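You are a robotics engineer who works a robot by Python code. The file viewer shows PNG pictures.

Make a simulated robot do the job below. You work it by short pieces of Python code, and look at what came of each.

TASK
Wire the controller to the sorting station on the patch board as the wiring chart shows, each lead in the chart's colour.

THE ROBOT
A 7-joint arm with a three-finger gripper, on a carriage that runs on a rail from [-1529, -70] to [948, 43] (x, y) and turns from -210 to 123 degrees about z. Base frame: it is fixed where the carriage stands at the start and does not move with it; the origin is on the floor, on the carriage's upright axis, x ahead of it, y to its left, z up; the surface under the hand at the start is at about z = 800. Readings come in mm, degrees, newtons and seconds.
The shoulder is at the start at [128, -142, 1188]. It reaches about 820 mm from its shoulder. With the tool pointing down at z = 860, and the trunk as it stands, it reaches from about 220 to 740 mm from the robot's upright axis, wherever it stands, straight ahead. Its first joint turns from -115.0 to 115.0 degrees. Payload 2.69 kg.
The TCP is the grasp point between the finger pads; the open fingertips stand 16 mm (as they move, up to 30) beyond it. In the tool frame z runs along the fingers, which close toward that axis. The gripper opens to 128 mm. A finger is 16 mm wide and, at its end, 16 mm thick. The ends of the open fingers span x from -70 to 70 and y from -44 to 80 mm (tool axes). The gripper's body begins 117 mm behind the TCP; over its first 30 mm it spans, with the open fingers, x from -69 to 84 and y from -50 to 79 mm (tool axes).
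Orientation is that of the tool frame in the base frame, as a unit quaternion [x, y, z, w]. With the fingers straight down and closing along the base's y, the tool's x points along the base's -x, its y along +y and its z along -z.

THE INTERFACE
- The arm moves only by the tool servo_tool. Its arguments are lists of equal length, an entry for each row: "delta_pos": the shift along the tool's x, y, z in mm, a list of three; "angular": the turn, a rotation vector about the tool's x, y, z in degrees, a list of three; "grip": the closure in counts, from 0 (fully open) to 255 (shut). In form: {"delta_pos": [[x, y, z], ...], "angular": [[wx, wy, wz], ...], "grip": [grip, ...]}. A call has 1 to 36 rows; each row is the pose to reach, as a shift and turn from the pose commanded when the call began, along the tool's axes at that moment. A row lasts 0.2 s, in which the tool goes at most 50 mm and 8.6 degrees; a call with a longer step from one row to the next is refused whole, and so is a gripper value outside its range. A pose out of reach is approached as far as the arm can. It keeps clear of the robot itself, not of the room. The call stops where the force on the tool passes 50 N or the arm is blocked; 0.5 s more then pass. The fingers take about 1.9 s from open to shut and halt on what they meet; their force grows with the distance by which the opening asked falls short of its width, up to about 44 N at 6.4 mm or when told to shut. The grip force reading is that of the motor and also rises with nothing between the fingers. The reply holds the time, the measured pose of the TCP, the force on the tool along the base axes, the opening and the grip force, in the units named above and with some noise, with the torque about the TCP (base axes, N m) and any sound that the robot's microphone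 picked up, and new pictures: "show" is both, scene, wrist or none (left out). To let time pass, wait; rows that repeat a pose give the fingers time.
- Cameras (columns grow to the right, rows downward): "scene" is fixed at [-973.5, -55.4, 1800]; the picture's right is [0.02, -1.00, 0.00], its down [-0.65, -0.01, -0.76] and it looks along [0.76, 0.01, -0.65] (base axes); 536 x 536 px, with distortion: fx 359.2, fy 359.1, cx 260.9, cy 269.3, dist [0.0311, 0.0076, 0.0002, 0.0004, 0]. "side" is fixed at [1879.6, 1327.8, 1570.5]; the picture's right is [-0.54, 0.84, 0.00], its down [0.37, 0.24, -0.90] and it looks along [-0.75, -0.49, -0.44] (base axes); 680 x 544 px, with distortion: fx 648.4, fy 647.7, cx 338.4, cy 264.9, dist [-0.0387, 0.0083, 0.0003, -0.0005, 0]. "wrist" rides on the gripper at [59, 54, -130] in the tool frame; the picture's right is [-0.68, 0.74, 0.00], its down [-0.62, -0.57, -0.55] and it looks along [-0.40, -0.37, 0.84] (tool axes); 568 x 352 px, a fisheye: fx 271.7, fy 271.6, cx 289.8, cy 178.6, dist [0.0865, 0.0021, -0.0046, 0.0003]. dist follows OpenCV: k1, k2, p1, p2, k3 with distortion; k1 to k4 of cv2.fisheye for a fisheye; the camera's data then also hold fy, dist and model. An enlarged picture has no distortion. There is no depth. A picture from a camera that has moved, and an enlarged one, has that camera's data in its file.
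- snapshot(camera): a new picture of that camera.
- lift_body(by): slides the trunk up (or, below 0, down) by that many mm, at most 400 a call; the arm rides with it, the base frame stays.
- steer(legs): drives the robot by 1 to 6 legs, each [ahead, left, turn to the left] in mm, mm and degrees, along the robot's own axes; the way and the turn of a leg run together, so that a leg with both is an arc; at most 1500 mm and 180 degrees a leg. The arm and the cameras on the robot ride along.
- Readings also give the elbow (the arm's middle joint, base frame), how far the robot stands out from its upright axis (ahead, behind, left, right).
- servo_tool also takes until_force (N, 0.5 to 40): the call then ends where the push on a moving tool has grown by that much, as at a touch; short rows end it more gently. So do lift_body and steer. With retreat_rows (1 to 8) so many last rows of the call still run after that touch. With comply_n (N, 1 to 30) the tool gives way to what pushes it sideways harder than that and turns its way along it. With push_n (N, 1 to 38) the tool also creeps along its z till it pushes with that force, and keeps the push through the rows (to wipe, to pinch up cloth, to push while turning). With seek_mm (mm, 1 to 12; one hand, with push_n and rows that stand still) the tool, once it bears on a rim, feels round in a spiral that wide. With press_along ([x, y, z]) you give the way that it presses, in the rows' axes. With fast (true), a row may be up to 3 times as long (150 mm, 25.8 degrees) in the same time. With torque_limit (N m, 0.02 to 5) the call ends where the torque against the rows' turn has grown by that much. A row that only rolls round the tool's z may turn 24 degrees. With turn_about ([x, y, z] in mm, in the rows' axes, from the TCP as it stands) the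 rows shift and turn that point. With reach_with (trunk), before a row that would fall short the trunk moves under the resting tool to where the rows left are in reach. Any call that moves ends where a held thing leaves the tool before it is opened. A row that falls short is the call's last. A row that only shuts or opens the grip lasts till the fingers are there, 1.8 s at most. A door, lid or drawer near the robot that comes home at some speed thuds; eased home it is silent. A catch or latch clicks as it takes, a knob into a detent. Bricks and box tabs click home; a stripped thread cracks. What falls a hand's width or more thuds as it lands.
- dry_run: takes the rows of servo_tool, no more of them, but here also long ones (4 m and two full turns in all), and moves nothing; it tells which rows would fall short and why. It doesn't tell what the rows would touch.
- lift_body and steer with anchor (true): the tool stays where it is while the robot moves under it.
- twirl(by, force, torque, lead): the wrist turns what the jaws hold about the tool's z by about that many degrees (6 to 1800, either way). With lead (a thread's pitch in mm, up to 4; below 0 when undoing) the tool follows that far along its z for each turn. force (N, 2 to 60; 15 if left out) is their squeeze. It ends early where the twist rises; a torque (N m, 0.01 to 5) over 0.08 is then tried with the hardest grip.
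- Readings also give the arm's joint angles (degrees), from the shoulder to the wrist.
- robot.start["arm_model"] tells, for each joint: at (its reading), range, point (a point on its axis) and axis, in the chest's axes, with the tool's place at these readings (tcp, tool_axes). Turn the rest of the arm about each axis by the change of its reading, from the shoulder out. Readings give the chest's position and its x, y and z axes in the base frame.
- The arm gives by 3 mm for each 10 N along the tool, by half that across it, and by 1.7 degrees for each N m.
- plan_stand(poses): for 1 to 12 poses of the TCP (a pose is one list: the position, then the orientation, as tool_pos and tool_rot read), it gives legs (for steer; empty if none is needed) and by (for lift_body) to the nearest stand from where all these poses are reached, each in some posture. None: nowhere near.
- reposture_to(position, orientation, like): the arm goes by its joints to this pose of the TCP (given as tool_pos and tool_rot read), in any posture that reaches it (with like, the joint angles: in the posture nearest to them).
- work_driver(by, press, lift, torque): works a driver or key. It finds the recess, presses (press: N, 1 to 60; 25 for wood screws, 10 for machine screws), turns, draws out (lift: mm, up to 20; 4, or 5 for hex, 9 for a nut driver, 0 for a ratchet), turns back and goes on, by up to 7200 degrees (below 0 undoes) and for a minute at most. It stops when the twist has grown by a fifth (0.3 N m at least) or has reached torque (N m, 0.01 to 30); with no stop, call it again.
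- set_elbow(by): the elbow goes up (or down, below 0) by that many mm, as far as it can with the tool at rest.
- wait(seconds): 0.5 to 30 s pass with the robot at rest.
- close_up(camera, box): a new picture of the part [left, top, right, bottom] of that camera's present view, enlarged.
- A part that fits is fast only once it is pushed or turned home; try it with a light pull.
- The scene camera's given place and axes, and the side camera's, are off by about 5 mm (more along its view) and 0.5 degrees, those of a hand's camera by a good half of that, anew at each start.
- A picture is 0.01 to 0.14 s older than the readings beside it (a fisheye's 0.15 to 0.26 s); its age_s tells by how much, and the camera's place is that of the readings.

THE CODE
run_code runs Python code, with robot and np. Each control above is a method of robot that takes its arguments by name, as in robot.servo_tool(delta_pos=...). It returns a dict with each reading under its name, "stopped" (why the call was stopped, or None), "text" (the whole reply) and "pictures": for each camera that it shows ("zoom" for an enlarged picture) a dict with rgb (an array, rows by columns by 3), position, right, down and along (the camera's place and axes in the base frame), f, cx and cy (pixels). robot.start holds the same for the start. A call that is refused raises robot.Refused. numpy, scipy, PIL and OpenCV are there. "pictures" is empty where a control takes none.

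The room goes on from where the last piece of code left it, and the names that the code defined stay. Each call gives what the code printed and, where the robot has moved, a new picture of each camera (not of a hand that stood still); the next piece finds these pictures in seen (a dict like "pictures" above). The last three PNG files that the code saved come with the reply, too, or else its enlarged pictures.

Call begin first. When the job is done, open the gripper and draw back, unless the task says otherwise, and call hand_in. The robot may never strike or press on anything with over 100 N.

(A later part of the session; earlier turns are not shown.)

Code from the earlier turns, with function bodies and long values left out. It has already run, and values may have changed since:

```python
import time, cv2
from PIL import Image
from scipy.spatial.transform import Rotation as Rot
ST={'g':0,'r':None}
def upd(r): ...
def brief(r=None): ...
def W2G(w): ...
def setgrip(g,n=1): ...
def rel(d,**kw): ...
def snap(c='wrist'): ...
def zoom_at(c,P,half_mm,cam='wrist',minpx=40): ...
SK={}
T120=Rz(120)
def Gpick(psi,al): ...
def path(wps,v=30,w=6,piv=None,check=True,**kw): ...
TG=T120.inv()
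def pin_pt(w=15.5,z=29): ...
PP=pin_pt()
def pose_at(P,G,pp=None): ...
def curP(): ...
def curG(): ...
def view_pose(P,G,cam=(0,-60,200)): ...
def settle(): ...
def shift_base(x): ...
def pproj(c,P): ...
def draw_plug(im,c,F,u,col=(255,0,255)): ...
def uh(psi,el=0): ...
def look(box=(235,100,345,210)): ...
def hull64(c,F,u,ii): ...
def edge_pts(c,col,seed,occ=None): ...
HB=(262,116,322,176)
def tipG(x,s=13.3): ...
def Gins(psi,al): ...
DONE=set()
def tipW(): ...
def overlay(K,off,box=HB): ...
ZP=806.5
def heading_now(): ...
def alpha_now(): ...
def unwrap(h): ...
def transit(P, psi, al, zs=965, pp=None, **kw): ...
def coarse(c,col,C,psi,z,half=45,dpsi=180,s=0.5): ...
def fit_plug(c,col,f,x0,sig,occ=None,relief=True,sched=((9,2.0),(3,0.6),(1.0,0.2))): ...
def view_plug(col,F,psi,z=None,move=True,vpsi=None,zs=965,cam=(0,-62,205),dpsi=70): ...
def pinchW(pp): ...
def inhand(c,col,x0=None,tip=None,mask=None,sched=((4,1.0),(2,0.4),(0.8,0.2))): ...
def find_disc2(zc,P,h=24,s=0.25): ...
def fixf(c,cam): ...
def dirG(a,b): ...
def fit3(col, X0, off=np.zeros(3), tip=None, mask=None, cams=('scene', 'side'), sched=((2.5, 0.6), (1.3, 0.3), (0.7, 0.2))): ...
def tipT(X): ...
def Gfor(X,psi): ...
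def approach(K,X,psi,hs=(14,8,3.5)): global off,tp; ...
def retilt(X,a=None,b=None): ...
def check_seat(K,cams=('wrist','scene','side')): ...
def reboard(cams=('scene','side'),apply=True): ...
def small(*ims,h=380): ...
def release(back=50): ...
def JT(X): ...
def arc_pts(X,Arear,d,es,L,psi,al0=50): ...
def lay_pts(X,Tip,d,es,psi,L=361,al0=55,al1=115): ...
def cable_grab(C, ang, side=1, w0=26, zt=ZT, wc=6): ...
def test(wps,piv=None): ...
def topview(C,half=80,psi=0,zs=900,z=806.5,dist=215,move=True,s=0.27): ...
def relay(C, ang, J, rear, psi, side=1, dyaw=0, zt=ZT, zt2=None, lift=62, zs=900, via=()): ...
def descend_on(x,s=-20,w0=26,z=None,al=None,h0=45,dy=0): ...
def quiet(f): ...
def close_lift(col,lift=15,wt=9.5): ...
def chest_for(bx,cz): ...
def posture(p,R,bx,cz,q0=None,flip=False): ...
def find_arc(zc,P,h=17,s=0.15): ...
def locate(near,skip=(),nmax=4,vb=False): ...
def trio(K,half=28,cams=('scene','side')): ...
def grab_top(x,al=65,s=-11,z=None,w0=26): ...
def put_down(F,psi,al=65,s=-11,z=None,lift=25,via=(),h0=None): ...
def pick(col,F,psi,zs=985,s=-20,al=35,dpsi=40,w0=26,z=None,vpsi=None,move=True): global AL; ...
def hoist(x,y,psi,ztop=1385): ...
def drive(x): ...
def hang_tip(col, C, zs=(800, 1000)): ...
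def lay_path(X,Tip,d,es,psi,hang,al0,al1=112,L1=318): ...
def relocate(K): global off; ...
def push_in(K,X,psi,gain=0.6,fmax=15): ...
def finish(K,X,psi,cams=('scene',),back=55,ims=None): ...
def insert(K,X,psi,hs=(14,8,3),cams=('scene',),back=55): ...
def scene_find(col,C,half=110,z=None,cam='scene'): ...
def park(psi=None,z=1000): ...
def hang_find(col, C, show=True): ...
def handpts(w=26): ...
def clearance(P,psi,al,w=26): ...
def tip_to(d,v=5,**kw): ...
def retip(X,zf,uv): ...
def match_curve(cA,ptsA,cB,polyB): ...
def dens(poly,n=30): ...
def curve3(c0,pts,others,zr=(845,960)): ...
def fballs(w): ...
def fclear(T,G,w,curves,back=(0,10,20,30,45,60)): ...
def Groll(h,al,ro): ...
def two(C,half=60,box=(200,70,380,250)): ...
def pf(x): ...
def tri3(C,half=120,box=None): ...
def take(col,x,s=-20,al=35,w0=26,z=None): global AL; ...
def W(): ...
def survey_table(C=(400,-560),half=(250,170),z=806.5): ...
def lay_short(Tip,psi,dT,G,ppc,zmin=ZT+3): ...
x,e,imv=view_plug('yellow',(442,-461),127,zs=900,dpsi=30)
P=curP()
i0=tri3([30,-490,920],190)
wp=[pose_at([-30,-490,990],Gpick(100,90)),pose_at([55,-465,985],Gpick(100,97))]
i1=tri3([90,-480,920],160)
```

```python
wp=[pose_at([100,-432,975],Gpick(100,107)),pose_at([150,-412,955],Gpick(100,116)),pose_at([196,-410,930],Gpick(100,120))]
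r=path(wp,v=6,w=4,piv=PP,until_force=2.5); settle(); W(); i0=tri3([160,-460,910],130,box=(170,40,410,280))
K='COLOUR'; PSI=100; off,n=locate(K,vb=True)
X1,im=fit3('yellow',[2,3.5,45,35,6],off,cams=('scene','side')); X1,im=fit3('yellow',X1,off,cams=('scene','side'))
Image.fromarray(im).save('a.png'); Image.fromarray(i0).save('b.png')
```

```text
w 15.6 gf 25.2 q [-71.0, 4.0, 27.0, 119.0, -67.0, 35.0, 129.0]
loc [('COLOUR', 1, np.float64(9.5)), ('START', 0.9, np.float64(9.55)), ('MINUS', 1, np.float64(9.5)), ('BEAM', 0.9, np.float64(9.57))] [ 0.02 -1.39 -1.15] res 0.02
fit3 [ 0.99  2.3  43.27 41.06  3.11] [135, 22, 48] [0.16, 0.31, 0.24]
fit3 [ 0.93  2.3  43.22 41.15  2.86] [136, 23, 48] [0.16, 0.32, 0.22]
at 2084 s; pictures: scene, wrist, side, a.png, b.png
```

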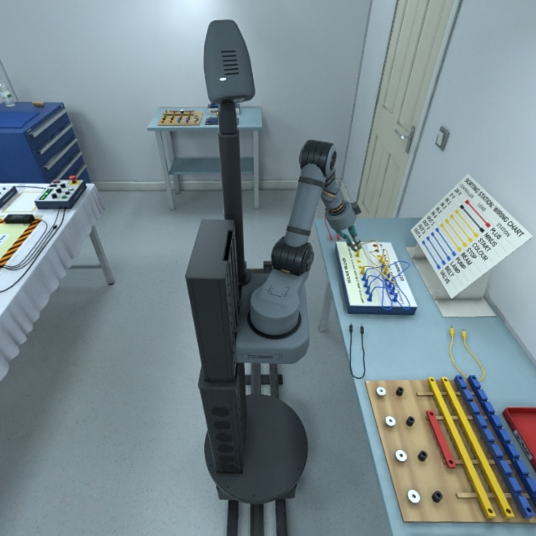

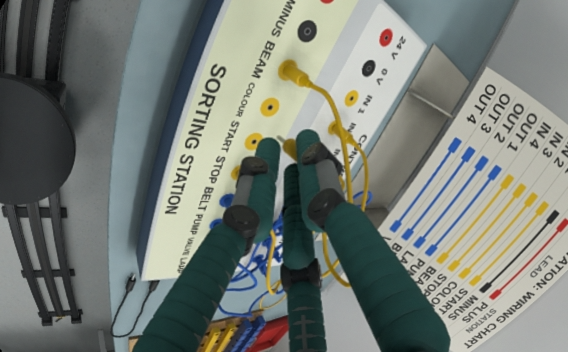

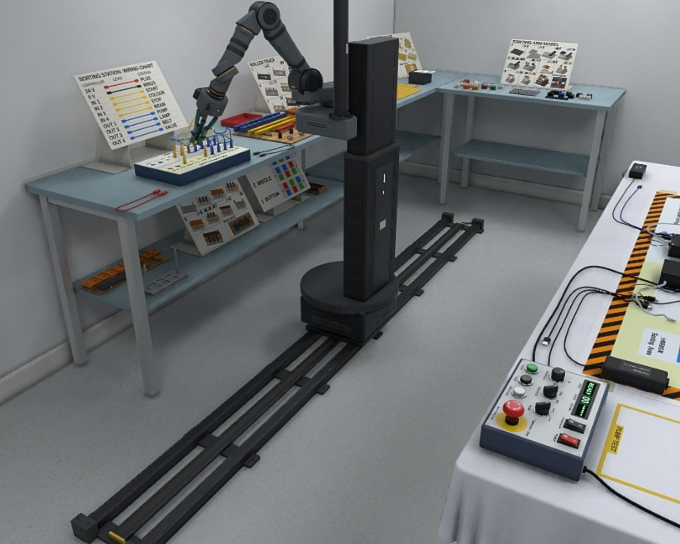

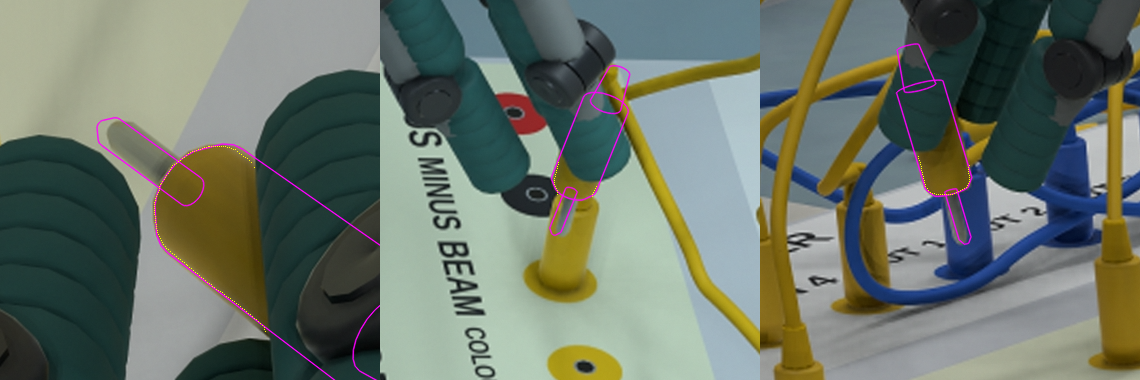

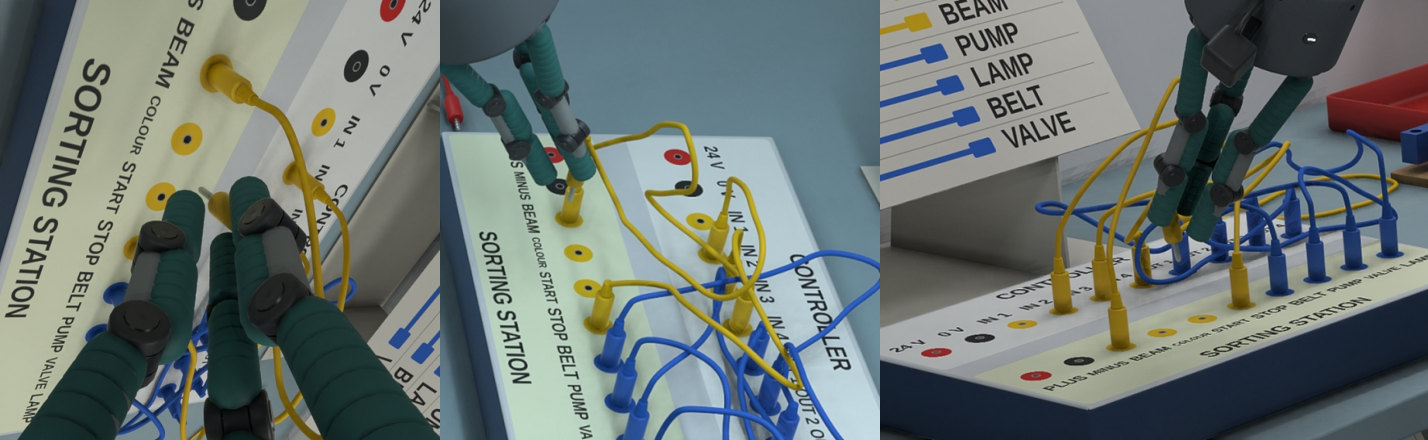

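```python
X=np.array([1.6,2.5,44,39,5.]); tp=tipT(X); G=Gfor(X,PSI); print(tip_to([0,0,20],v=5)); W()
off,n=locate(K); cw=look(HB); im=cw['rgb'].copy(); Gc=cw['tR']*TG
draw_plug(im,cw,cw['tp']+Gc.apply(X[:3]),Gc.apply(dirG(X[3],X[4])))
big=cv2.resize(np.hstack([cw['rgb'][130:330,100:300],im[130:330,100:300]]),None,fx=3,fy=3,interpolation=cv2.INTER_CUBIC)
print(pproj(cw,cw['tp']+Gc.apply(X[:3]+12.3*dirG(X[3],X[4]))))
Image.fromarray(big).save('a.png')
```

```text
[ 0.39  1.17 19.09]
w 15.6 gf 25.2 q [-42.0, -41.0, 35.0, 123.0, -95.0, 41.0, 171.0]
[163.9  219.44]
at 2087 s; pictures: scene, wrist, side, a.png
```

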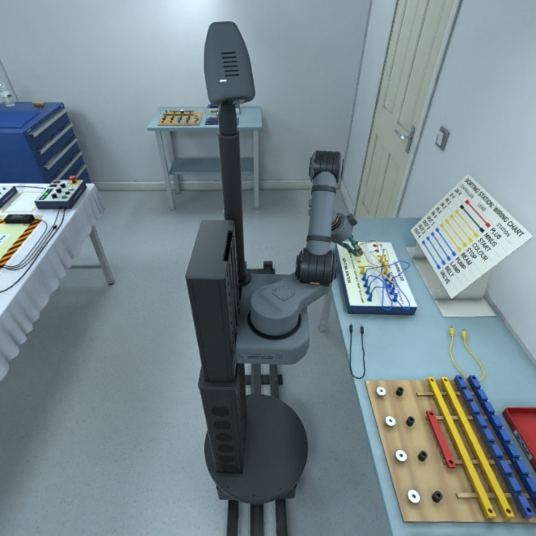

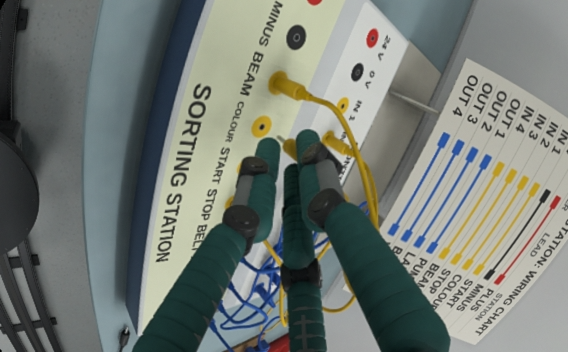

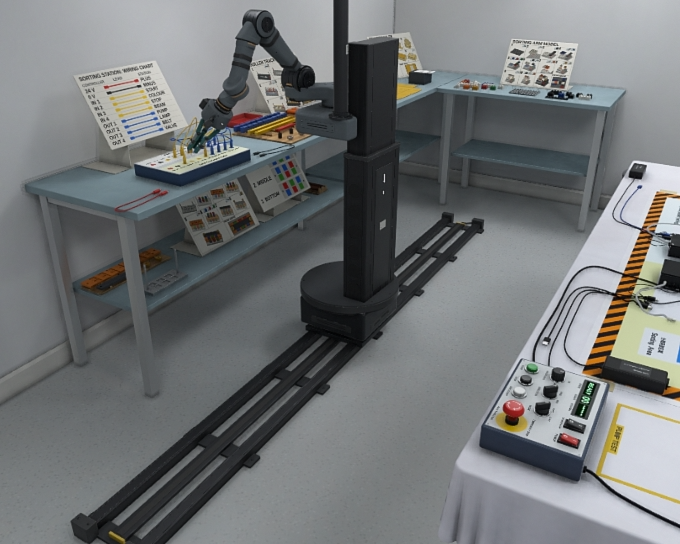

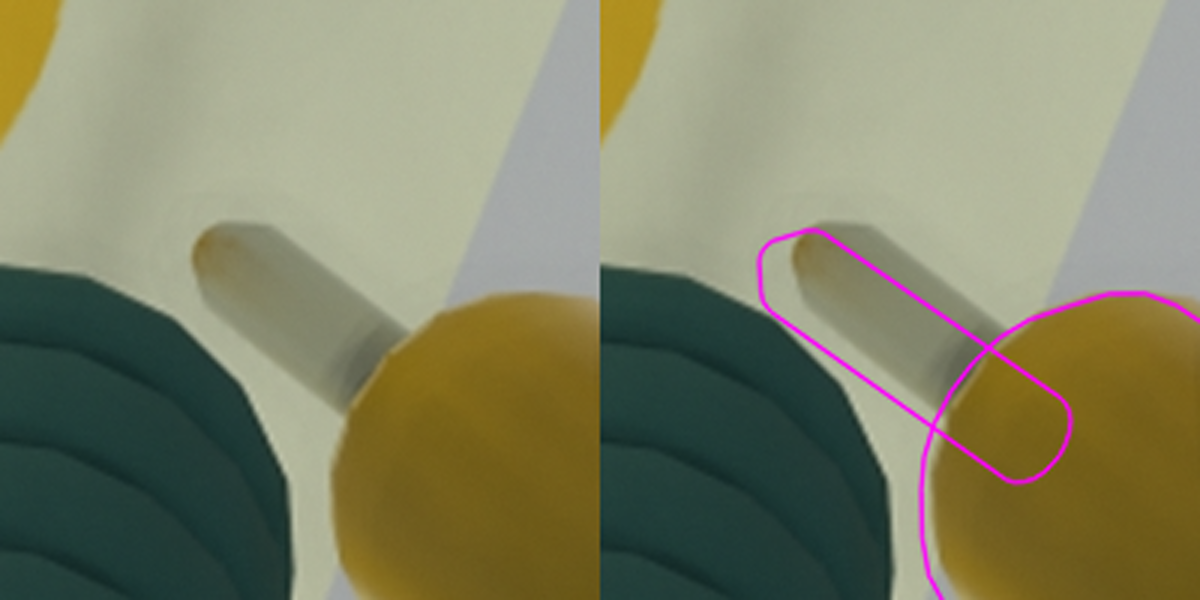

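```python
PSI=113; G=Gfor(X,PSI); tip_to([0,0,22],v=5); shift_base(-310); print(tip_to([0,0,20],v=5)); W()
off,n=locate(K)
X1,im=fit3('yellow',X,off,tip=np.array([175.5,214.]),cams=('scene','side')); X1,im=fit3('yellow',X1,off,tip=np.array([175.5,214.]),cams=('scene','side'))
Image.fromarray(im).save('a.png')
```

```text
base [-312.8, -15.4, -90.4] None
[-0.12  2.25 21.09]
w 15.6 gf 24.9 q [-30.0, -54.0, 38.0, 116.0, -97.0, 36.0, 164.0]
fit3 [ 0.86  1.96 43.55 36.99  4.07] [134, 10, 47] [0.18, 0.24, 0.15]
fit3 [ 0.86  1.95 43.56 37.03  4.12] [136, 10, 47] [0.19, 0.26, 0.16]
at 2091 s; pictures: scene, wrist, side, a.png
```

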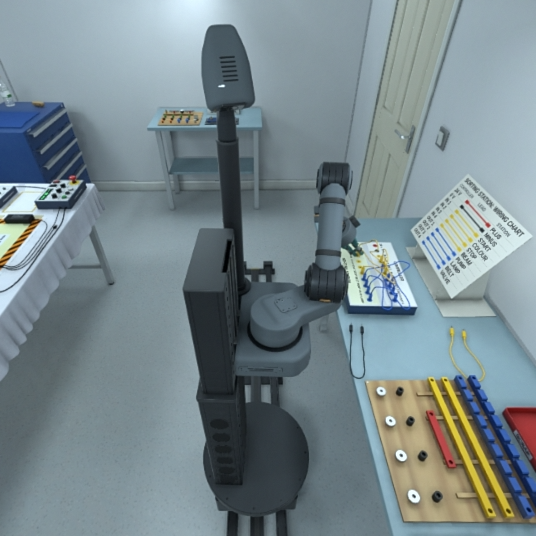

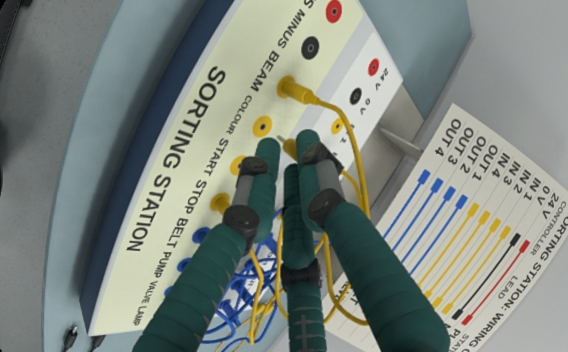

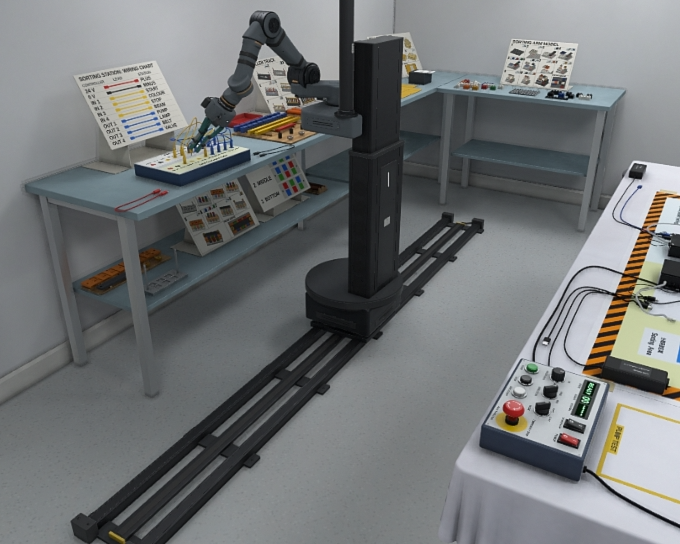

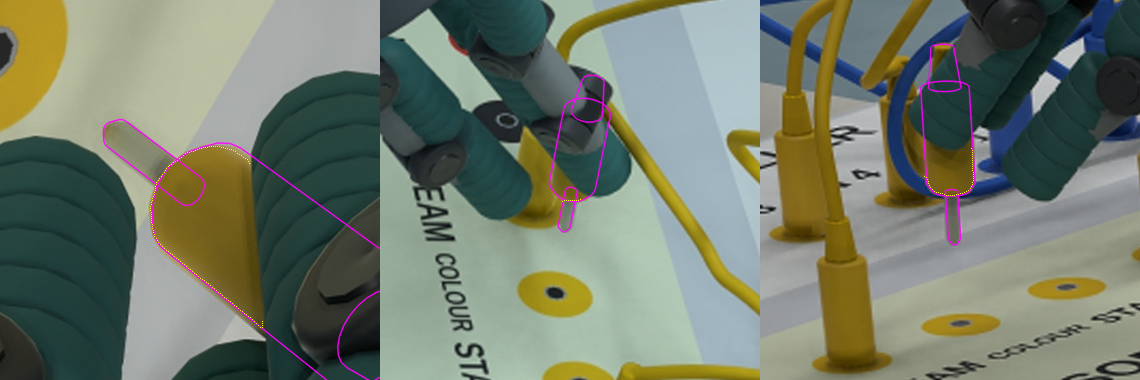

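```python
X=X1.copy(); X[:3]+=[0.1,0,0.3]; PSI=126; tp=tipT(X); G=Gfor(X,PSI); print(tip_to([0,0,19],v=5)); W()
approach(K,X,PSI,hs=(13,7,2.5)); W()
Image.fromarray(trio(K)).save('a.png')
```

```text
[-0.02 -0.8  18.34]
w 15.6 gf 25.2 q [-15.0, -67.0, 38.0, 113.0, -99.0, 26.0, 157.0]
h 13 [-0.24 -0.67 14.24] 4 [-0.18, -0.18, -0.16]
h 7 [-0.62  0.61  7.04] 4 [-0.08, 0.05, 0.07]
h 2.5 [ 0.24 -0.71  1.  ] 4 [0.19, 0.25, -0.39]
w 15.6 gf 25.1 q [-3.0, -80.0, 46.0, 104.0, -96.0, 27.0, 154.0]
at 2096 s; pictures: scene, wrist, side, a.png
```

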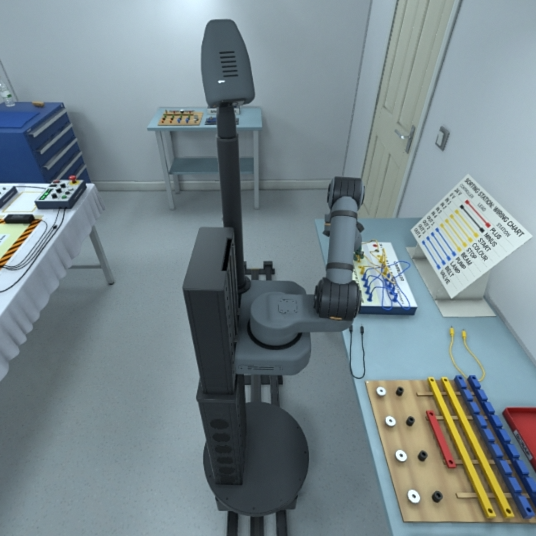

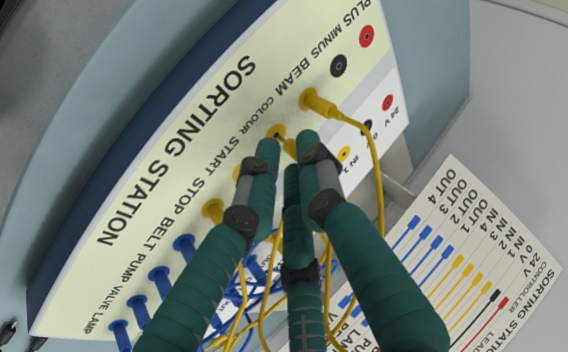

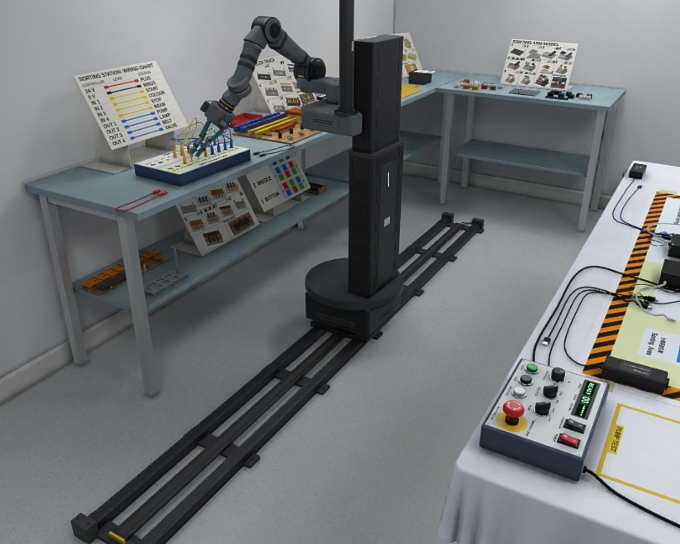

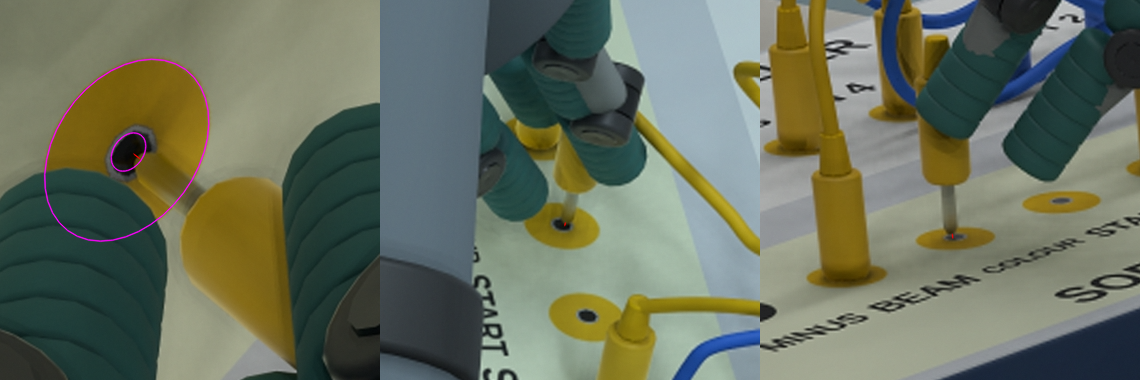

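```python
ok=push_in(K,X,PSI); print(ok); brief()
Image.fromarray(np.vstack([trio(K),check_seat(K)])).save('a.png')
```

```text
entry [ 0.32  0.37 -3.19] [-0.31, -0.47, 1.97]
push [  0.42  -0.44 -13.41] 4 stopped True [-1.76, -0.89, 1.06] 15.6
True
pos [182.5, -405.5, 886.4] F [-1.76, -0.89, 1.06] w 15.6 gf 25.7 q [3.0, -86.5, 49.7, 98.5, -92.7, 27.7, 150.2] stop None
at 2103 s; pictures: scene, wrist, side, a.png
```

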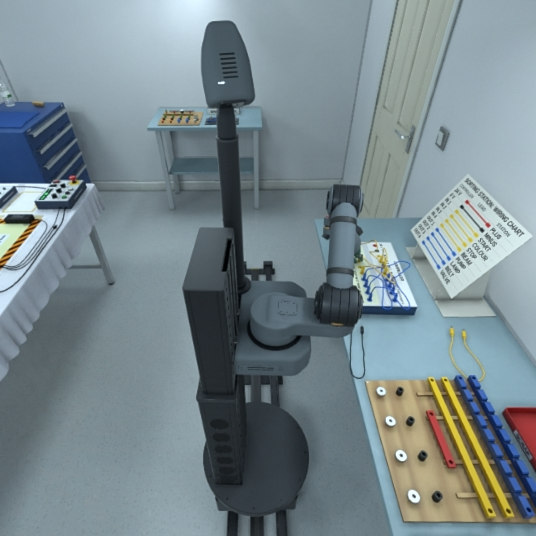

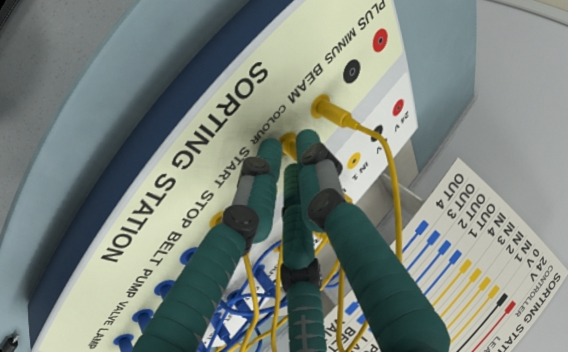

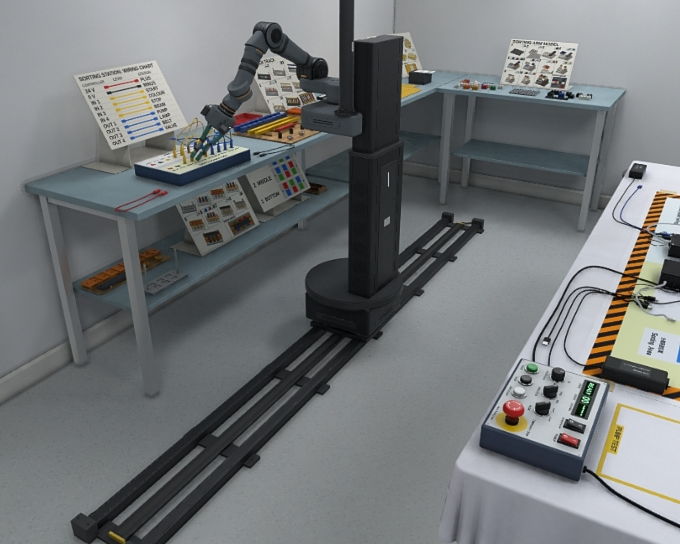

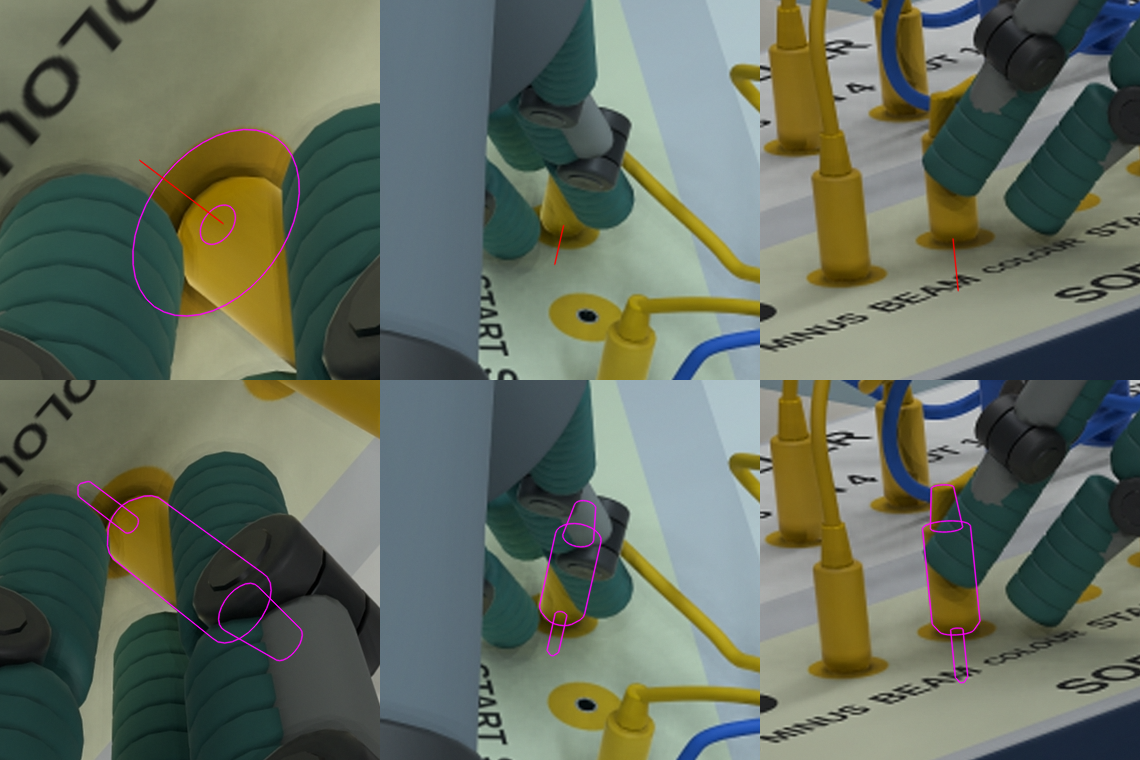

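```python
def repress(da=6):
    pq=TG.apply([0,-7.9,28]); P0=pinchW(pq); G0=curG(); o0,n=locate(K,skip=[K])
    G1=G0*Rot.from_euler('x',da,degrees=True)
    if G1.apply([0,1,0])[2]<G0.apply([0,1,0])[2]: G1=G0*Rot.from_euler('x',-da,degrees=True)
    path([pose_at(P0,G1,pq)],v=2,w=1,piv=pq,until_force=6); settle(); brief()
    r=quiet(lambda:rel([0,0,-8],v=1.0,until_force=max(4,15-max(0,ST['r']['mean force'][2])))); settle(); o1,n=locate(K,skip=[K])
    print('pinch before',P0-SK[K]-o0,'after',pinchW(pq)-SK[K]-o1,bool(r['stopped'])); brief()
repress()
i0=trio(K); release(45); DONE.add(K)
Image.fromarray(np.vstack([i0,check_seat(K)])).save('a.png')
```

```text
pos [183.1, -407.2, 887.9] F [0.56, -1.28, 0.46] w 15.2 gf 24.3 q [-8.1, -71.7, 45.2, 103.2, -79.9, 21.8, 138.4] stop None
pinch before [-0.92  0.9  18.5 ] after [-0.99  0.96 18.01] True
pos [183.7, -406.1, 886.9] F [-1.28, -0.51, 2.8] w 15.2 gf 24.9 q [-8.3, -71.6, 45.4, 102.9, -79.5, 22.2, 137.7] stop None
at 2113 s; pictures: scene, wrist, side, a.png
```

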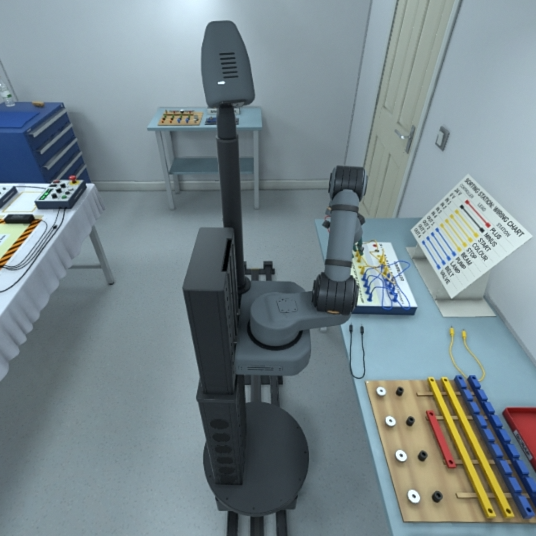

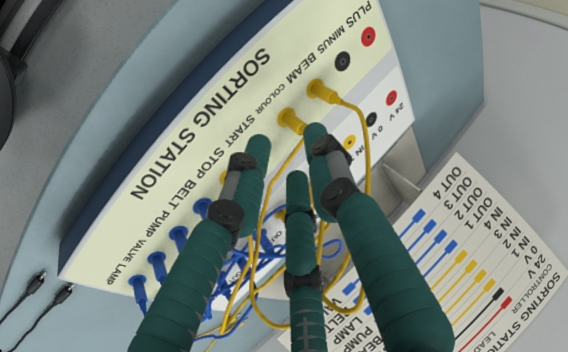

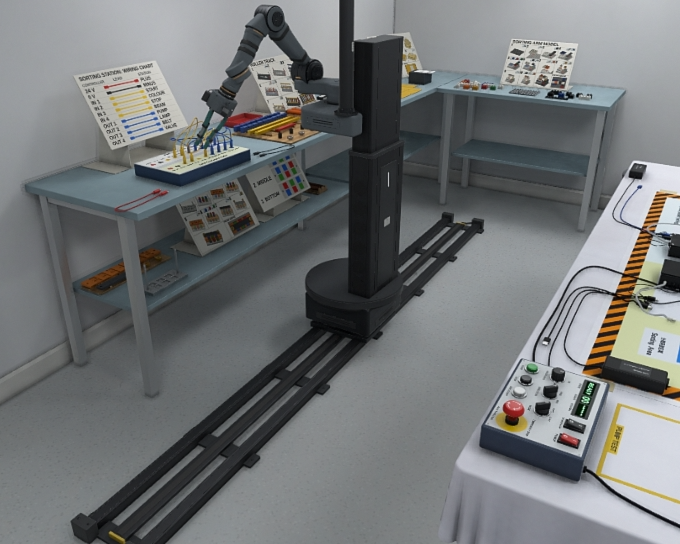

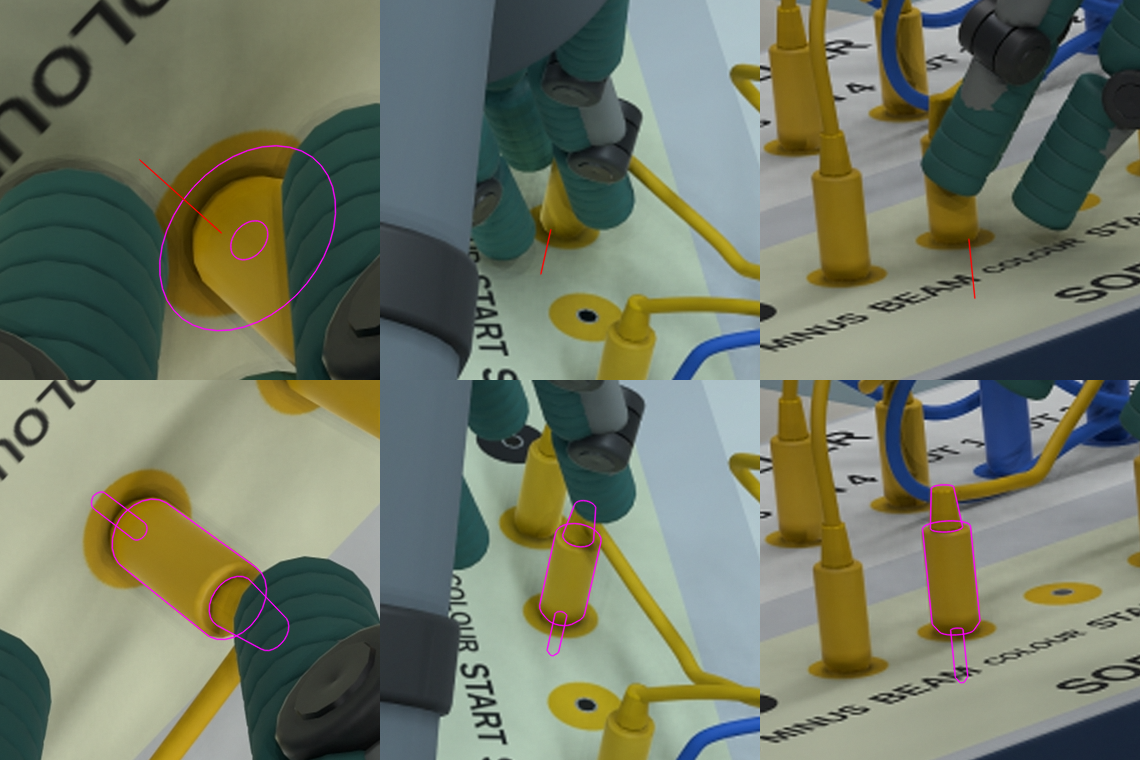

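```python
wp=[pose_at([160,-370,975],Gpick(115,100)),pose_at([60,-370,1020],Gpick(95,88)),pose_at([-110,-430,1020],Gpick(60,82)),pose_at([-170,-600,980],Gpick(20,80))]
print(test(wp,PP)); path(wp,v=20,w=5,piv=PP); shift_base(-230); brief()
p,R=view_pose([-200,-680,806],Gpick(0,80),(0,-75,290)); transit(p+R.apply(PP),0,80,zs=960); settle()
Image.fromarray(survey_table((-200,-680),(180,130))).save('b.png')
x,e,imv=view_plug('yellow',(-112,-695),-15,zs=930,dpsi=30); Image.fromarray(imv).save('a.png')
P=np.array([x[0],x[1],ZP])-20*uh(x[2]); print(clearance(P,x[2],35)); brief()
```

```text
('every row is in reach', [-4.0, -9.0, 29.0, 88.0, -10.0, 76.0, 87.0])
base [-227.6, -9.8, -90.2] None
pos [-168.0, -598.4, 1011.9] F [0.0, -0.2, -0.2] w 26.7 gf 0.1 q [3.3, -7.2, 28.1, 89.8, -11.2, 77.3, 77.1] stop None
plug [-112.84 -697.06  -17.43] score 610 err 0.11 207
{'board': None, 'plug': (177.1, 'OUT4'), 'chart': 999}
pos [-137.5, -662.7, 875.4] F [0.05, 0.03, 0.12] w 26.7 gf 0.0 q [-6.5, 2.6, 48.4, 87.2, 1.1, 49.3, 115.2] stop None
at 2128 s; pictures: scene, wrist, side, b.png, a.png
```

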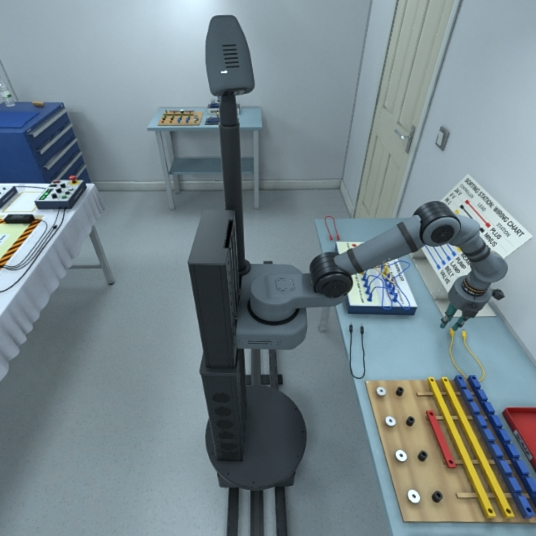

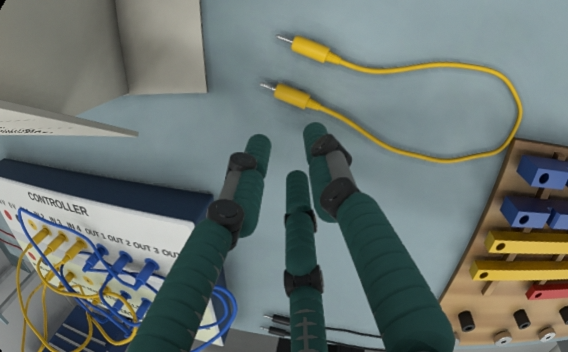

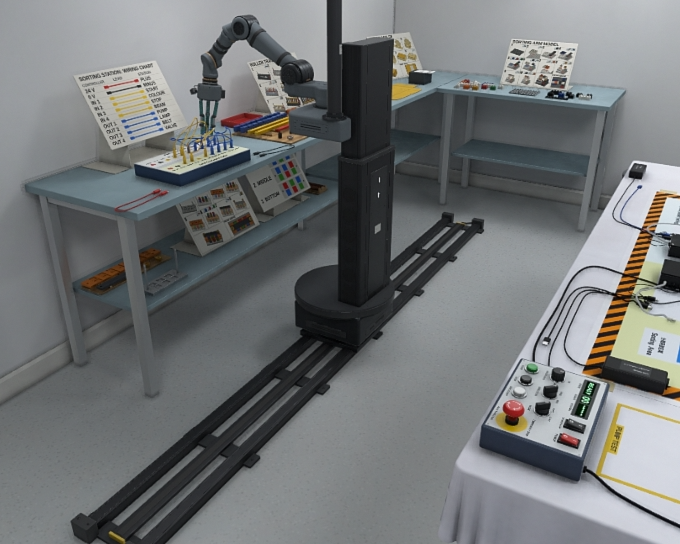

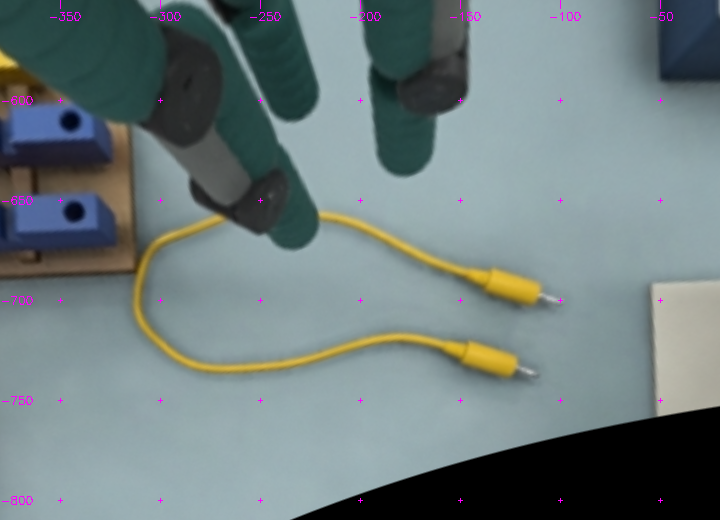

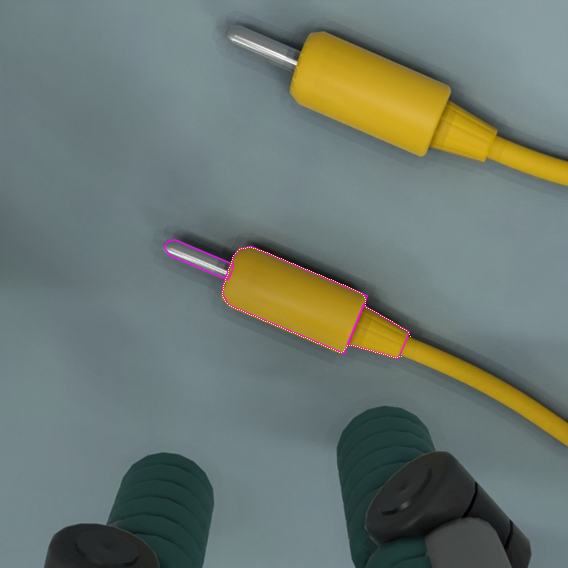

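```python
Wp=P+Gpick(x[2],35).apply(handpts(26)-T120.apply(PP)); m=Wp[:,0]<-310; print('lowest over the kit',Wp[m,2].min() if m.any() else None)
assert (not m.any()) or Wp[m,2].min()>842
X=take('yellow',x,s=-20.5)
```

```text
lowest over the kit 855.4949043941035
touch along,side,z [ 1.49  1.63 -0.06]
preload 0.41 w 15.6 15.6 gf 23.4 F [-0.15, -0.36, -0.21]
inhand [ 1.98 45.61 35.72] 0.09 pinch s 20.0 offset -2.38 w 15.6
pos [-149.6, -685.1, 843.1] F [-0.29, -0.2, 0.19] w 15.6 gf 23.3 q [10.2, 5.3, 68.0, 87.8, 56.6, 67.8, 40.4] stop None
at 2147 s; pictures: scene, wrist, side, a.png
```

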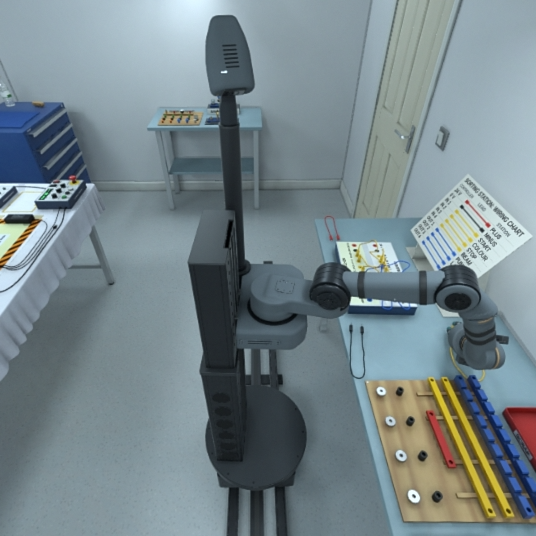

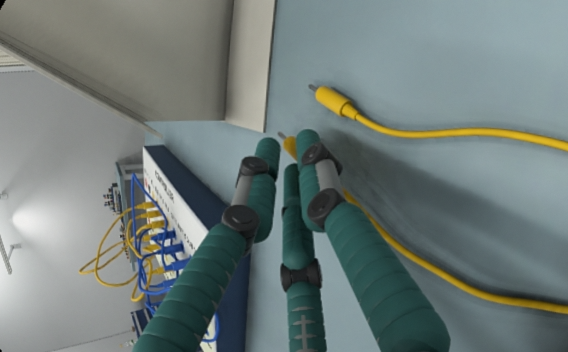

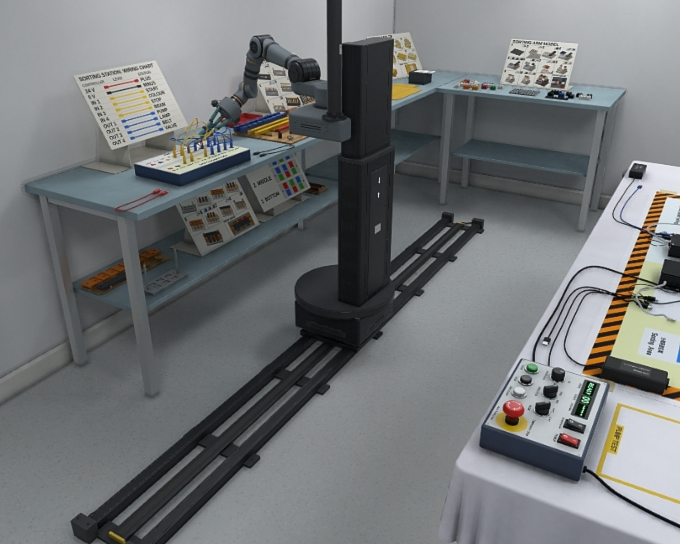

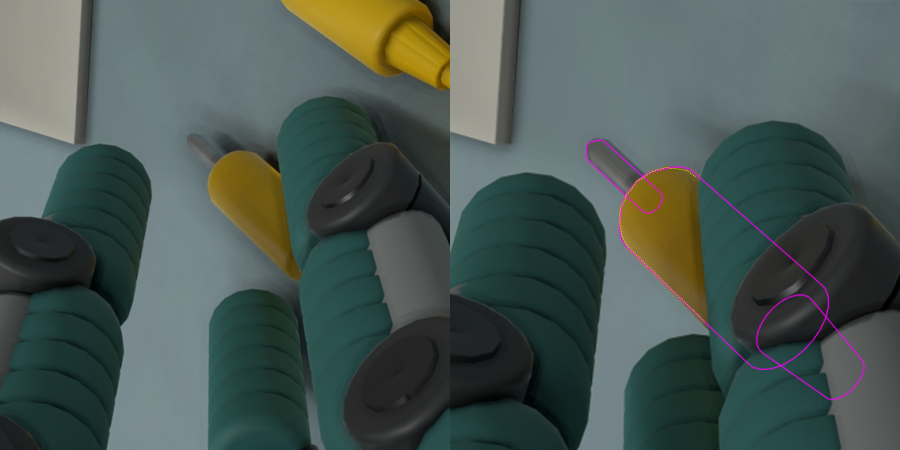

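```python
quiet(lambda:rel([0,0,-22],v=1.5,until_force=3)); settle(); brief()
setgrip(W2G(19.5),2); settle(); print(ST['r']['mean force'],pinchW(pin_pt(19.5)))
for i in range(3):
    if ST['r']['mean force'][2]>2.3: break
    rel([0,0,-1.5],v=1); settle(); print(ST['r']['mean force'],pinchW(pin_pt(19.5)))
setgrip(W2G(15),1); settle(); print(ST['r']['mean force'])
if ST['r']['mean force'][2]<2: rel([0,0,-1.2],v=1); settle()
setgrip(W2G(12.5),2); settle(); setgrip(W2G(9.5),2); settle(); brief()
rel([0,0,15],v=4); settle(); xx,e,im=inhand(look(HB),'yellow',x0=[2,44.5,35]); a=np.radians(xx[2]); dy,dz=xx[0]+7.75,xx[1]-28
print('inhand',xx,round(e,2),'pinch s',round(dy*np.sin(a)+dz*np.cos(a),1),'offset',round(dy*np.cos(a)-dz*np.sin(a),2)); W(); Image.fromarray(im).save('a.png')
```

```text
pos [-148.3, -683.7, 829.4] F [-0.18, -0.01, 0.33] w 15.6 gf 23.3 q [10.1, 5.4, 70.6, 86.2, 57.3, 67.6, 39.5] stop None
[-0.34, -0.05, 1.42] [-130.6  -689.22  805.9 ]
[-0.89, -0.09, 4.95] [-130.63 -689.18  805.94]
[-0.21, 0.1, 0.33]
pos [-148.6, -685.6, 829.3] F [0.23, -0.37, 4.54] w 15.9 gf 27.1 q [10.0, 5.4, 71.0, 85.8, 57.5, 67.7, 39.2] stop None
inhand [ 3.07 45.41 35.22] 0.1 pinch s 20.5 offset -1.2
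w 15.9 gf 27.2 q [10.0, 6.0, 68.0, 87.0, 57.0, 68.0, 40.0]
at 2160 s; pictures: scene, wrist, side, a.png
```

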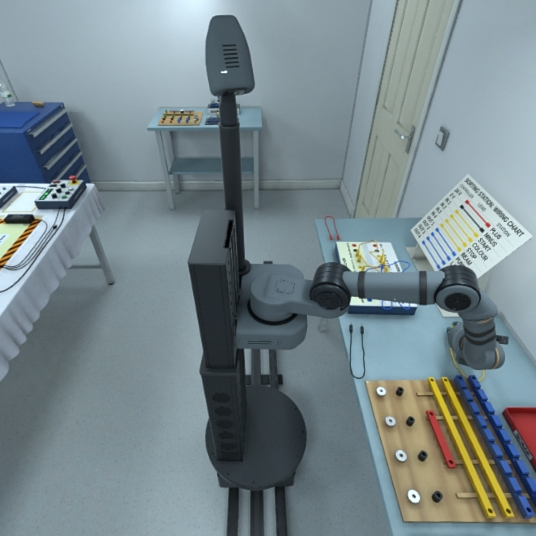

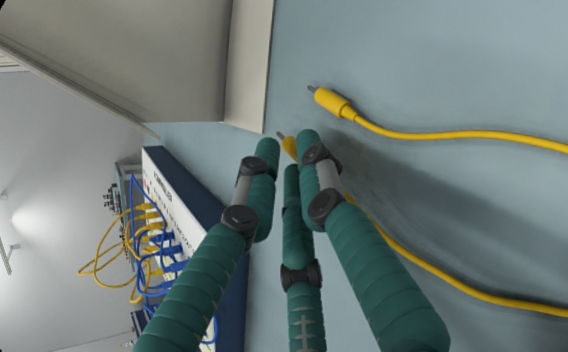

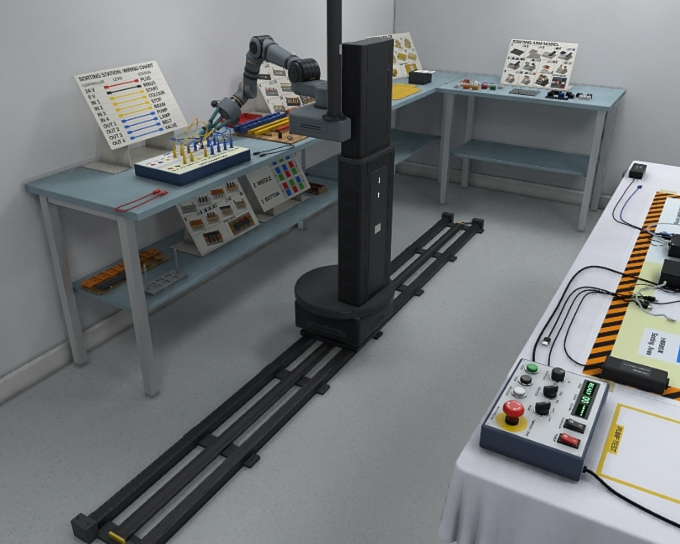

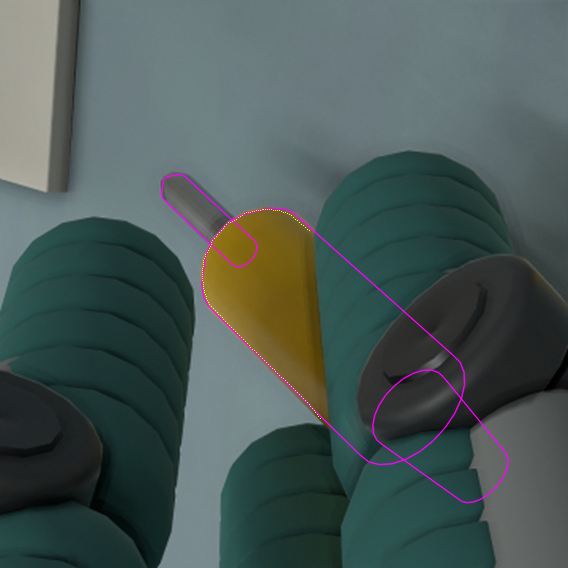

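```python
X=np.array([0,xx[0],xx[1],xx[2],0.])
hoist(-150,-670,-15,ztop=1390); W(); print(curP())
T,im=hang_find('yellow',curP()+[-30,0,-370]); Image.fromarray(im).save('a.png')
cD=fixf(zoom_at(fixf(snap('scene'),'scene'),curP()+[0,0,-200],260,'scene'),'scene'); Image.fromarray(cD['rgb']).save('b.png')
```

```text
pos [-154.8, -668.9, 1417.8] F [-0.26, 0.15, -0.28] w 15.9 gf 27.3 q [7.2, -3.2, 34.3, 43.8, -12.4, 117.9, 95.2] stop None
w 15.9 gf 27.3 q [7.0, -3.0, 34.0, 44.0, -12.0, 118.0, 95.0]
[-148.49 -670.48 1388.46]
hanging tip [-205.84 -661.8  1005.61] [1.12, 1.12]
at 2184 s; pictures: scene, wrist, side, a.png, b.png
```

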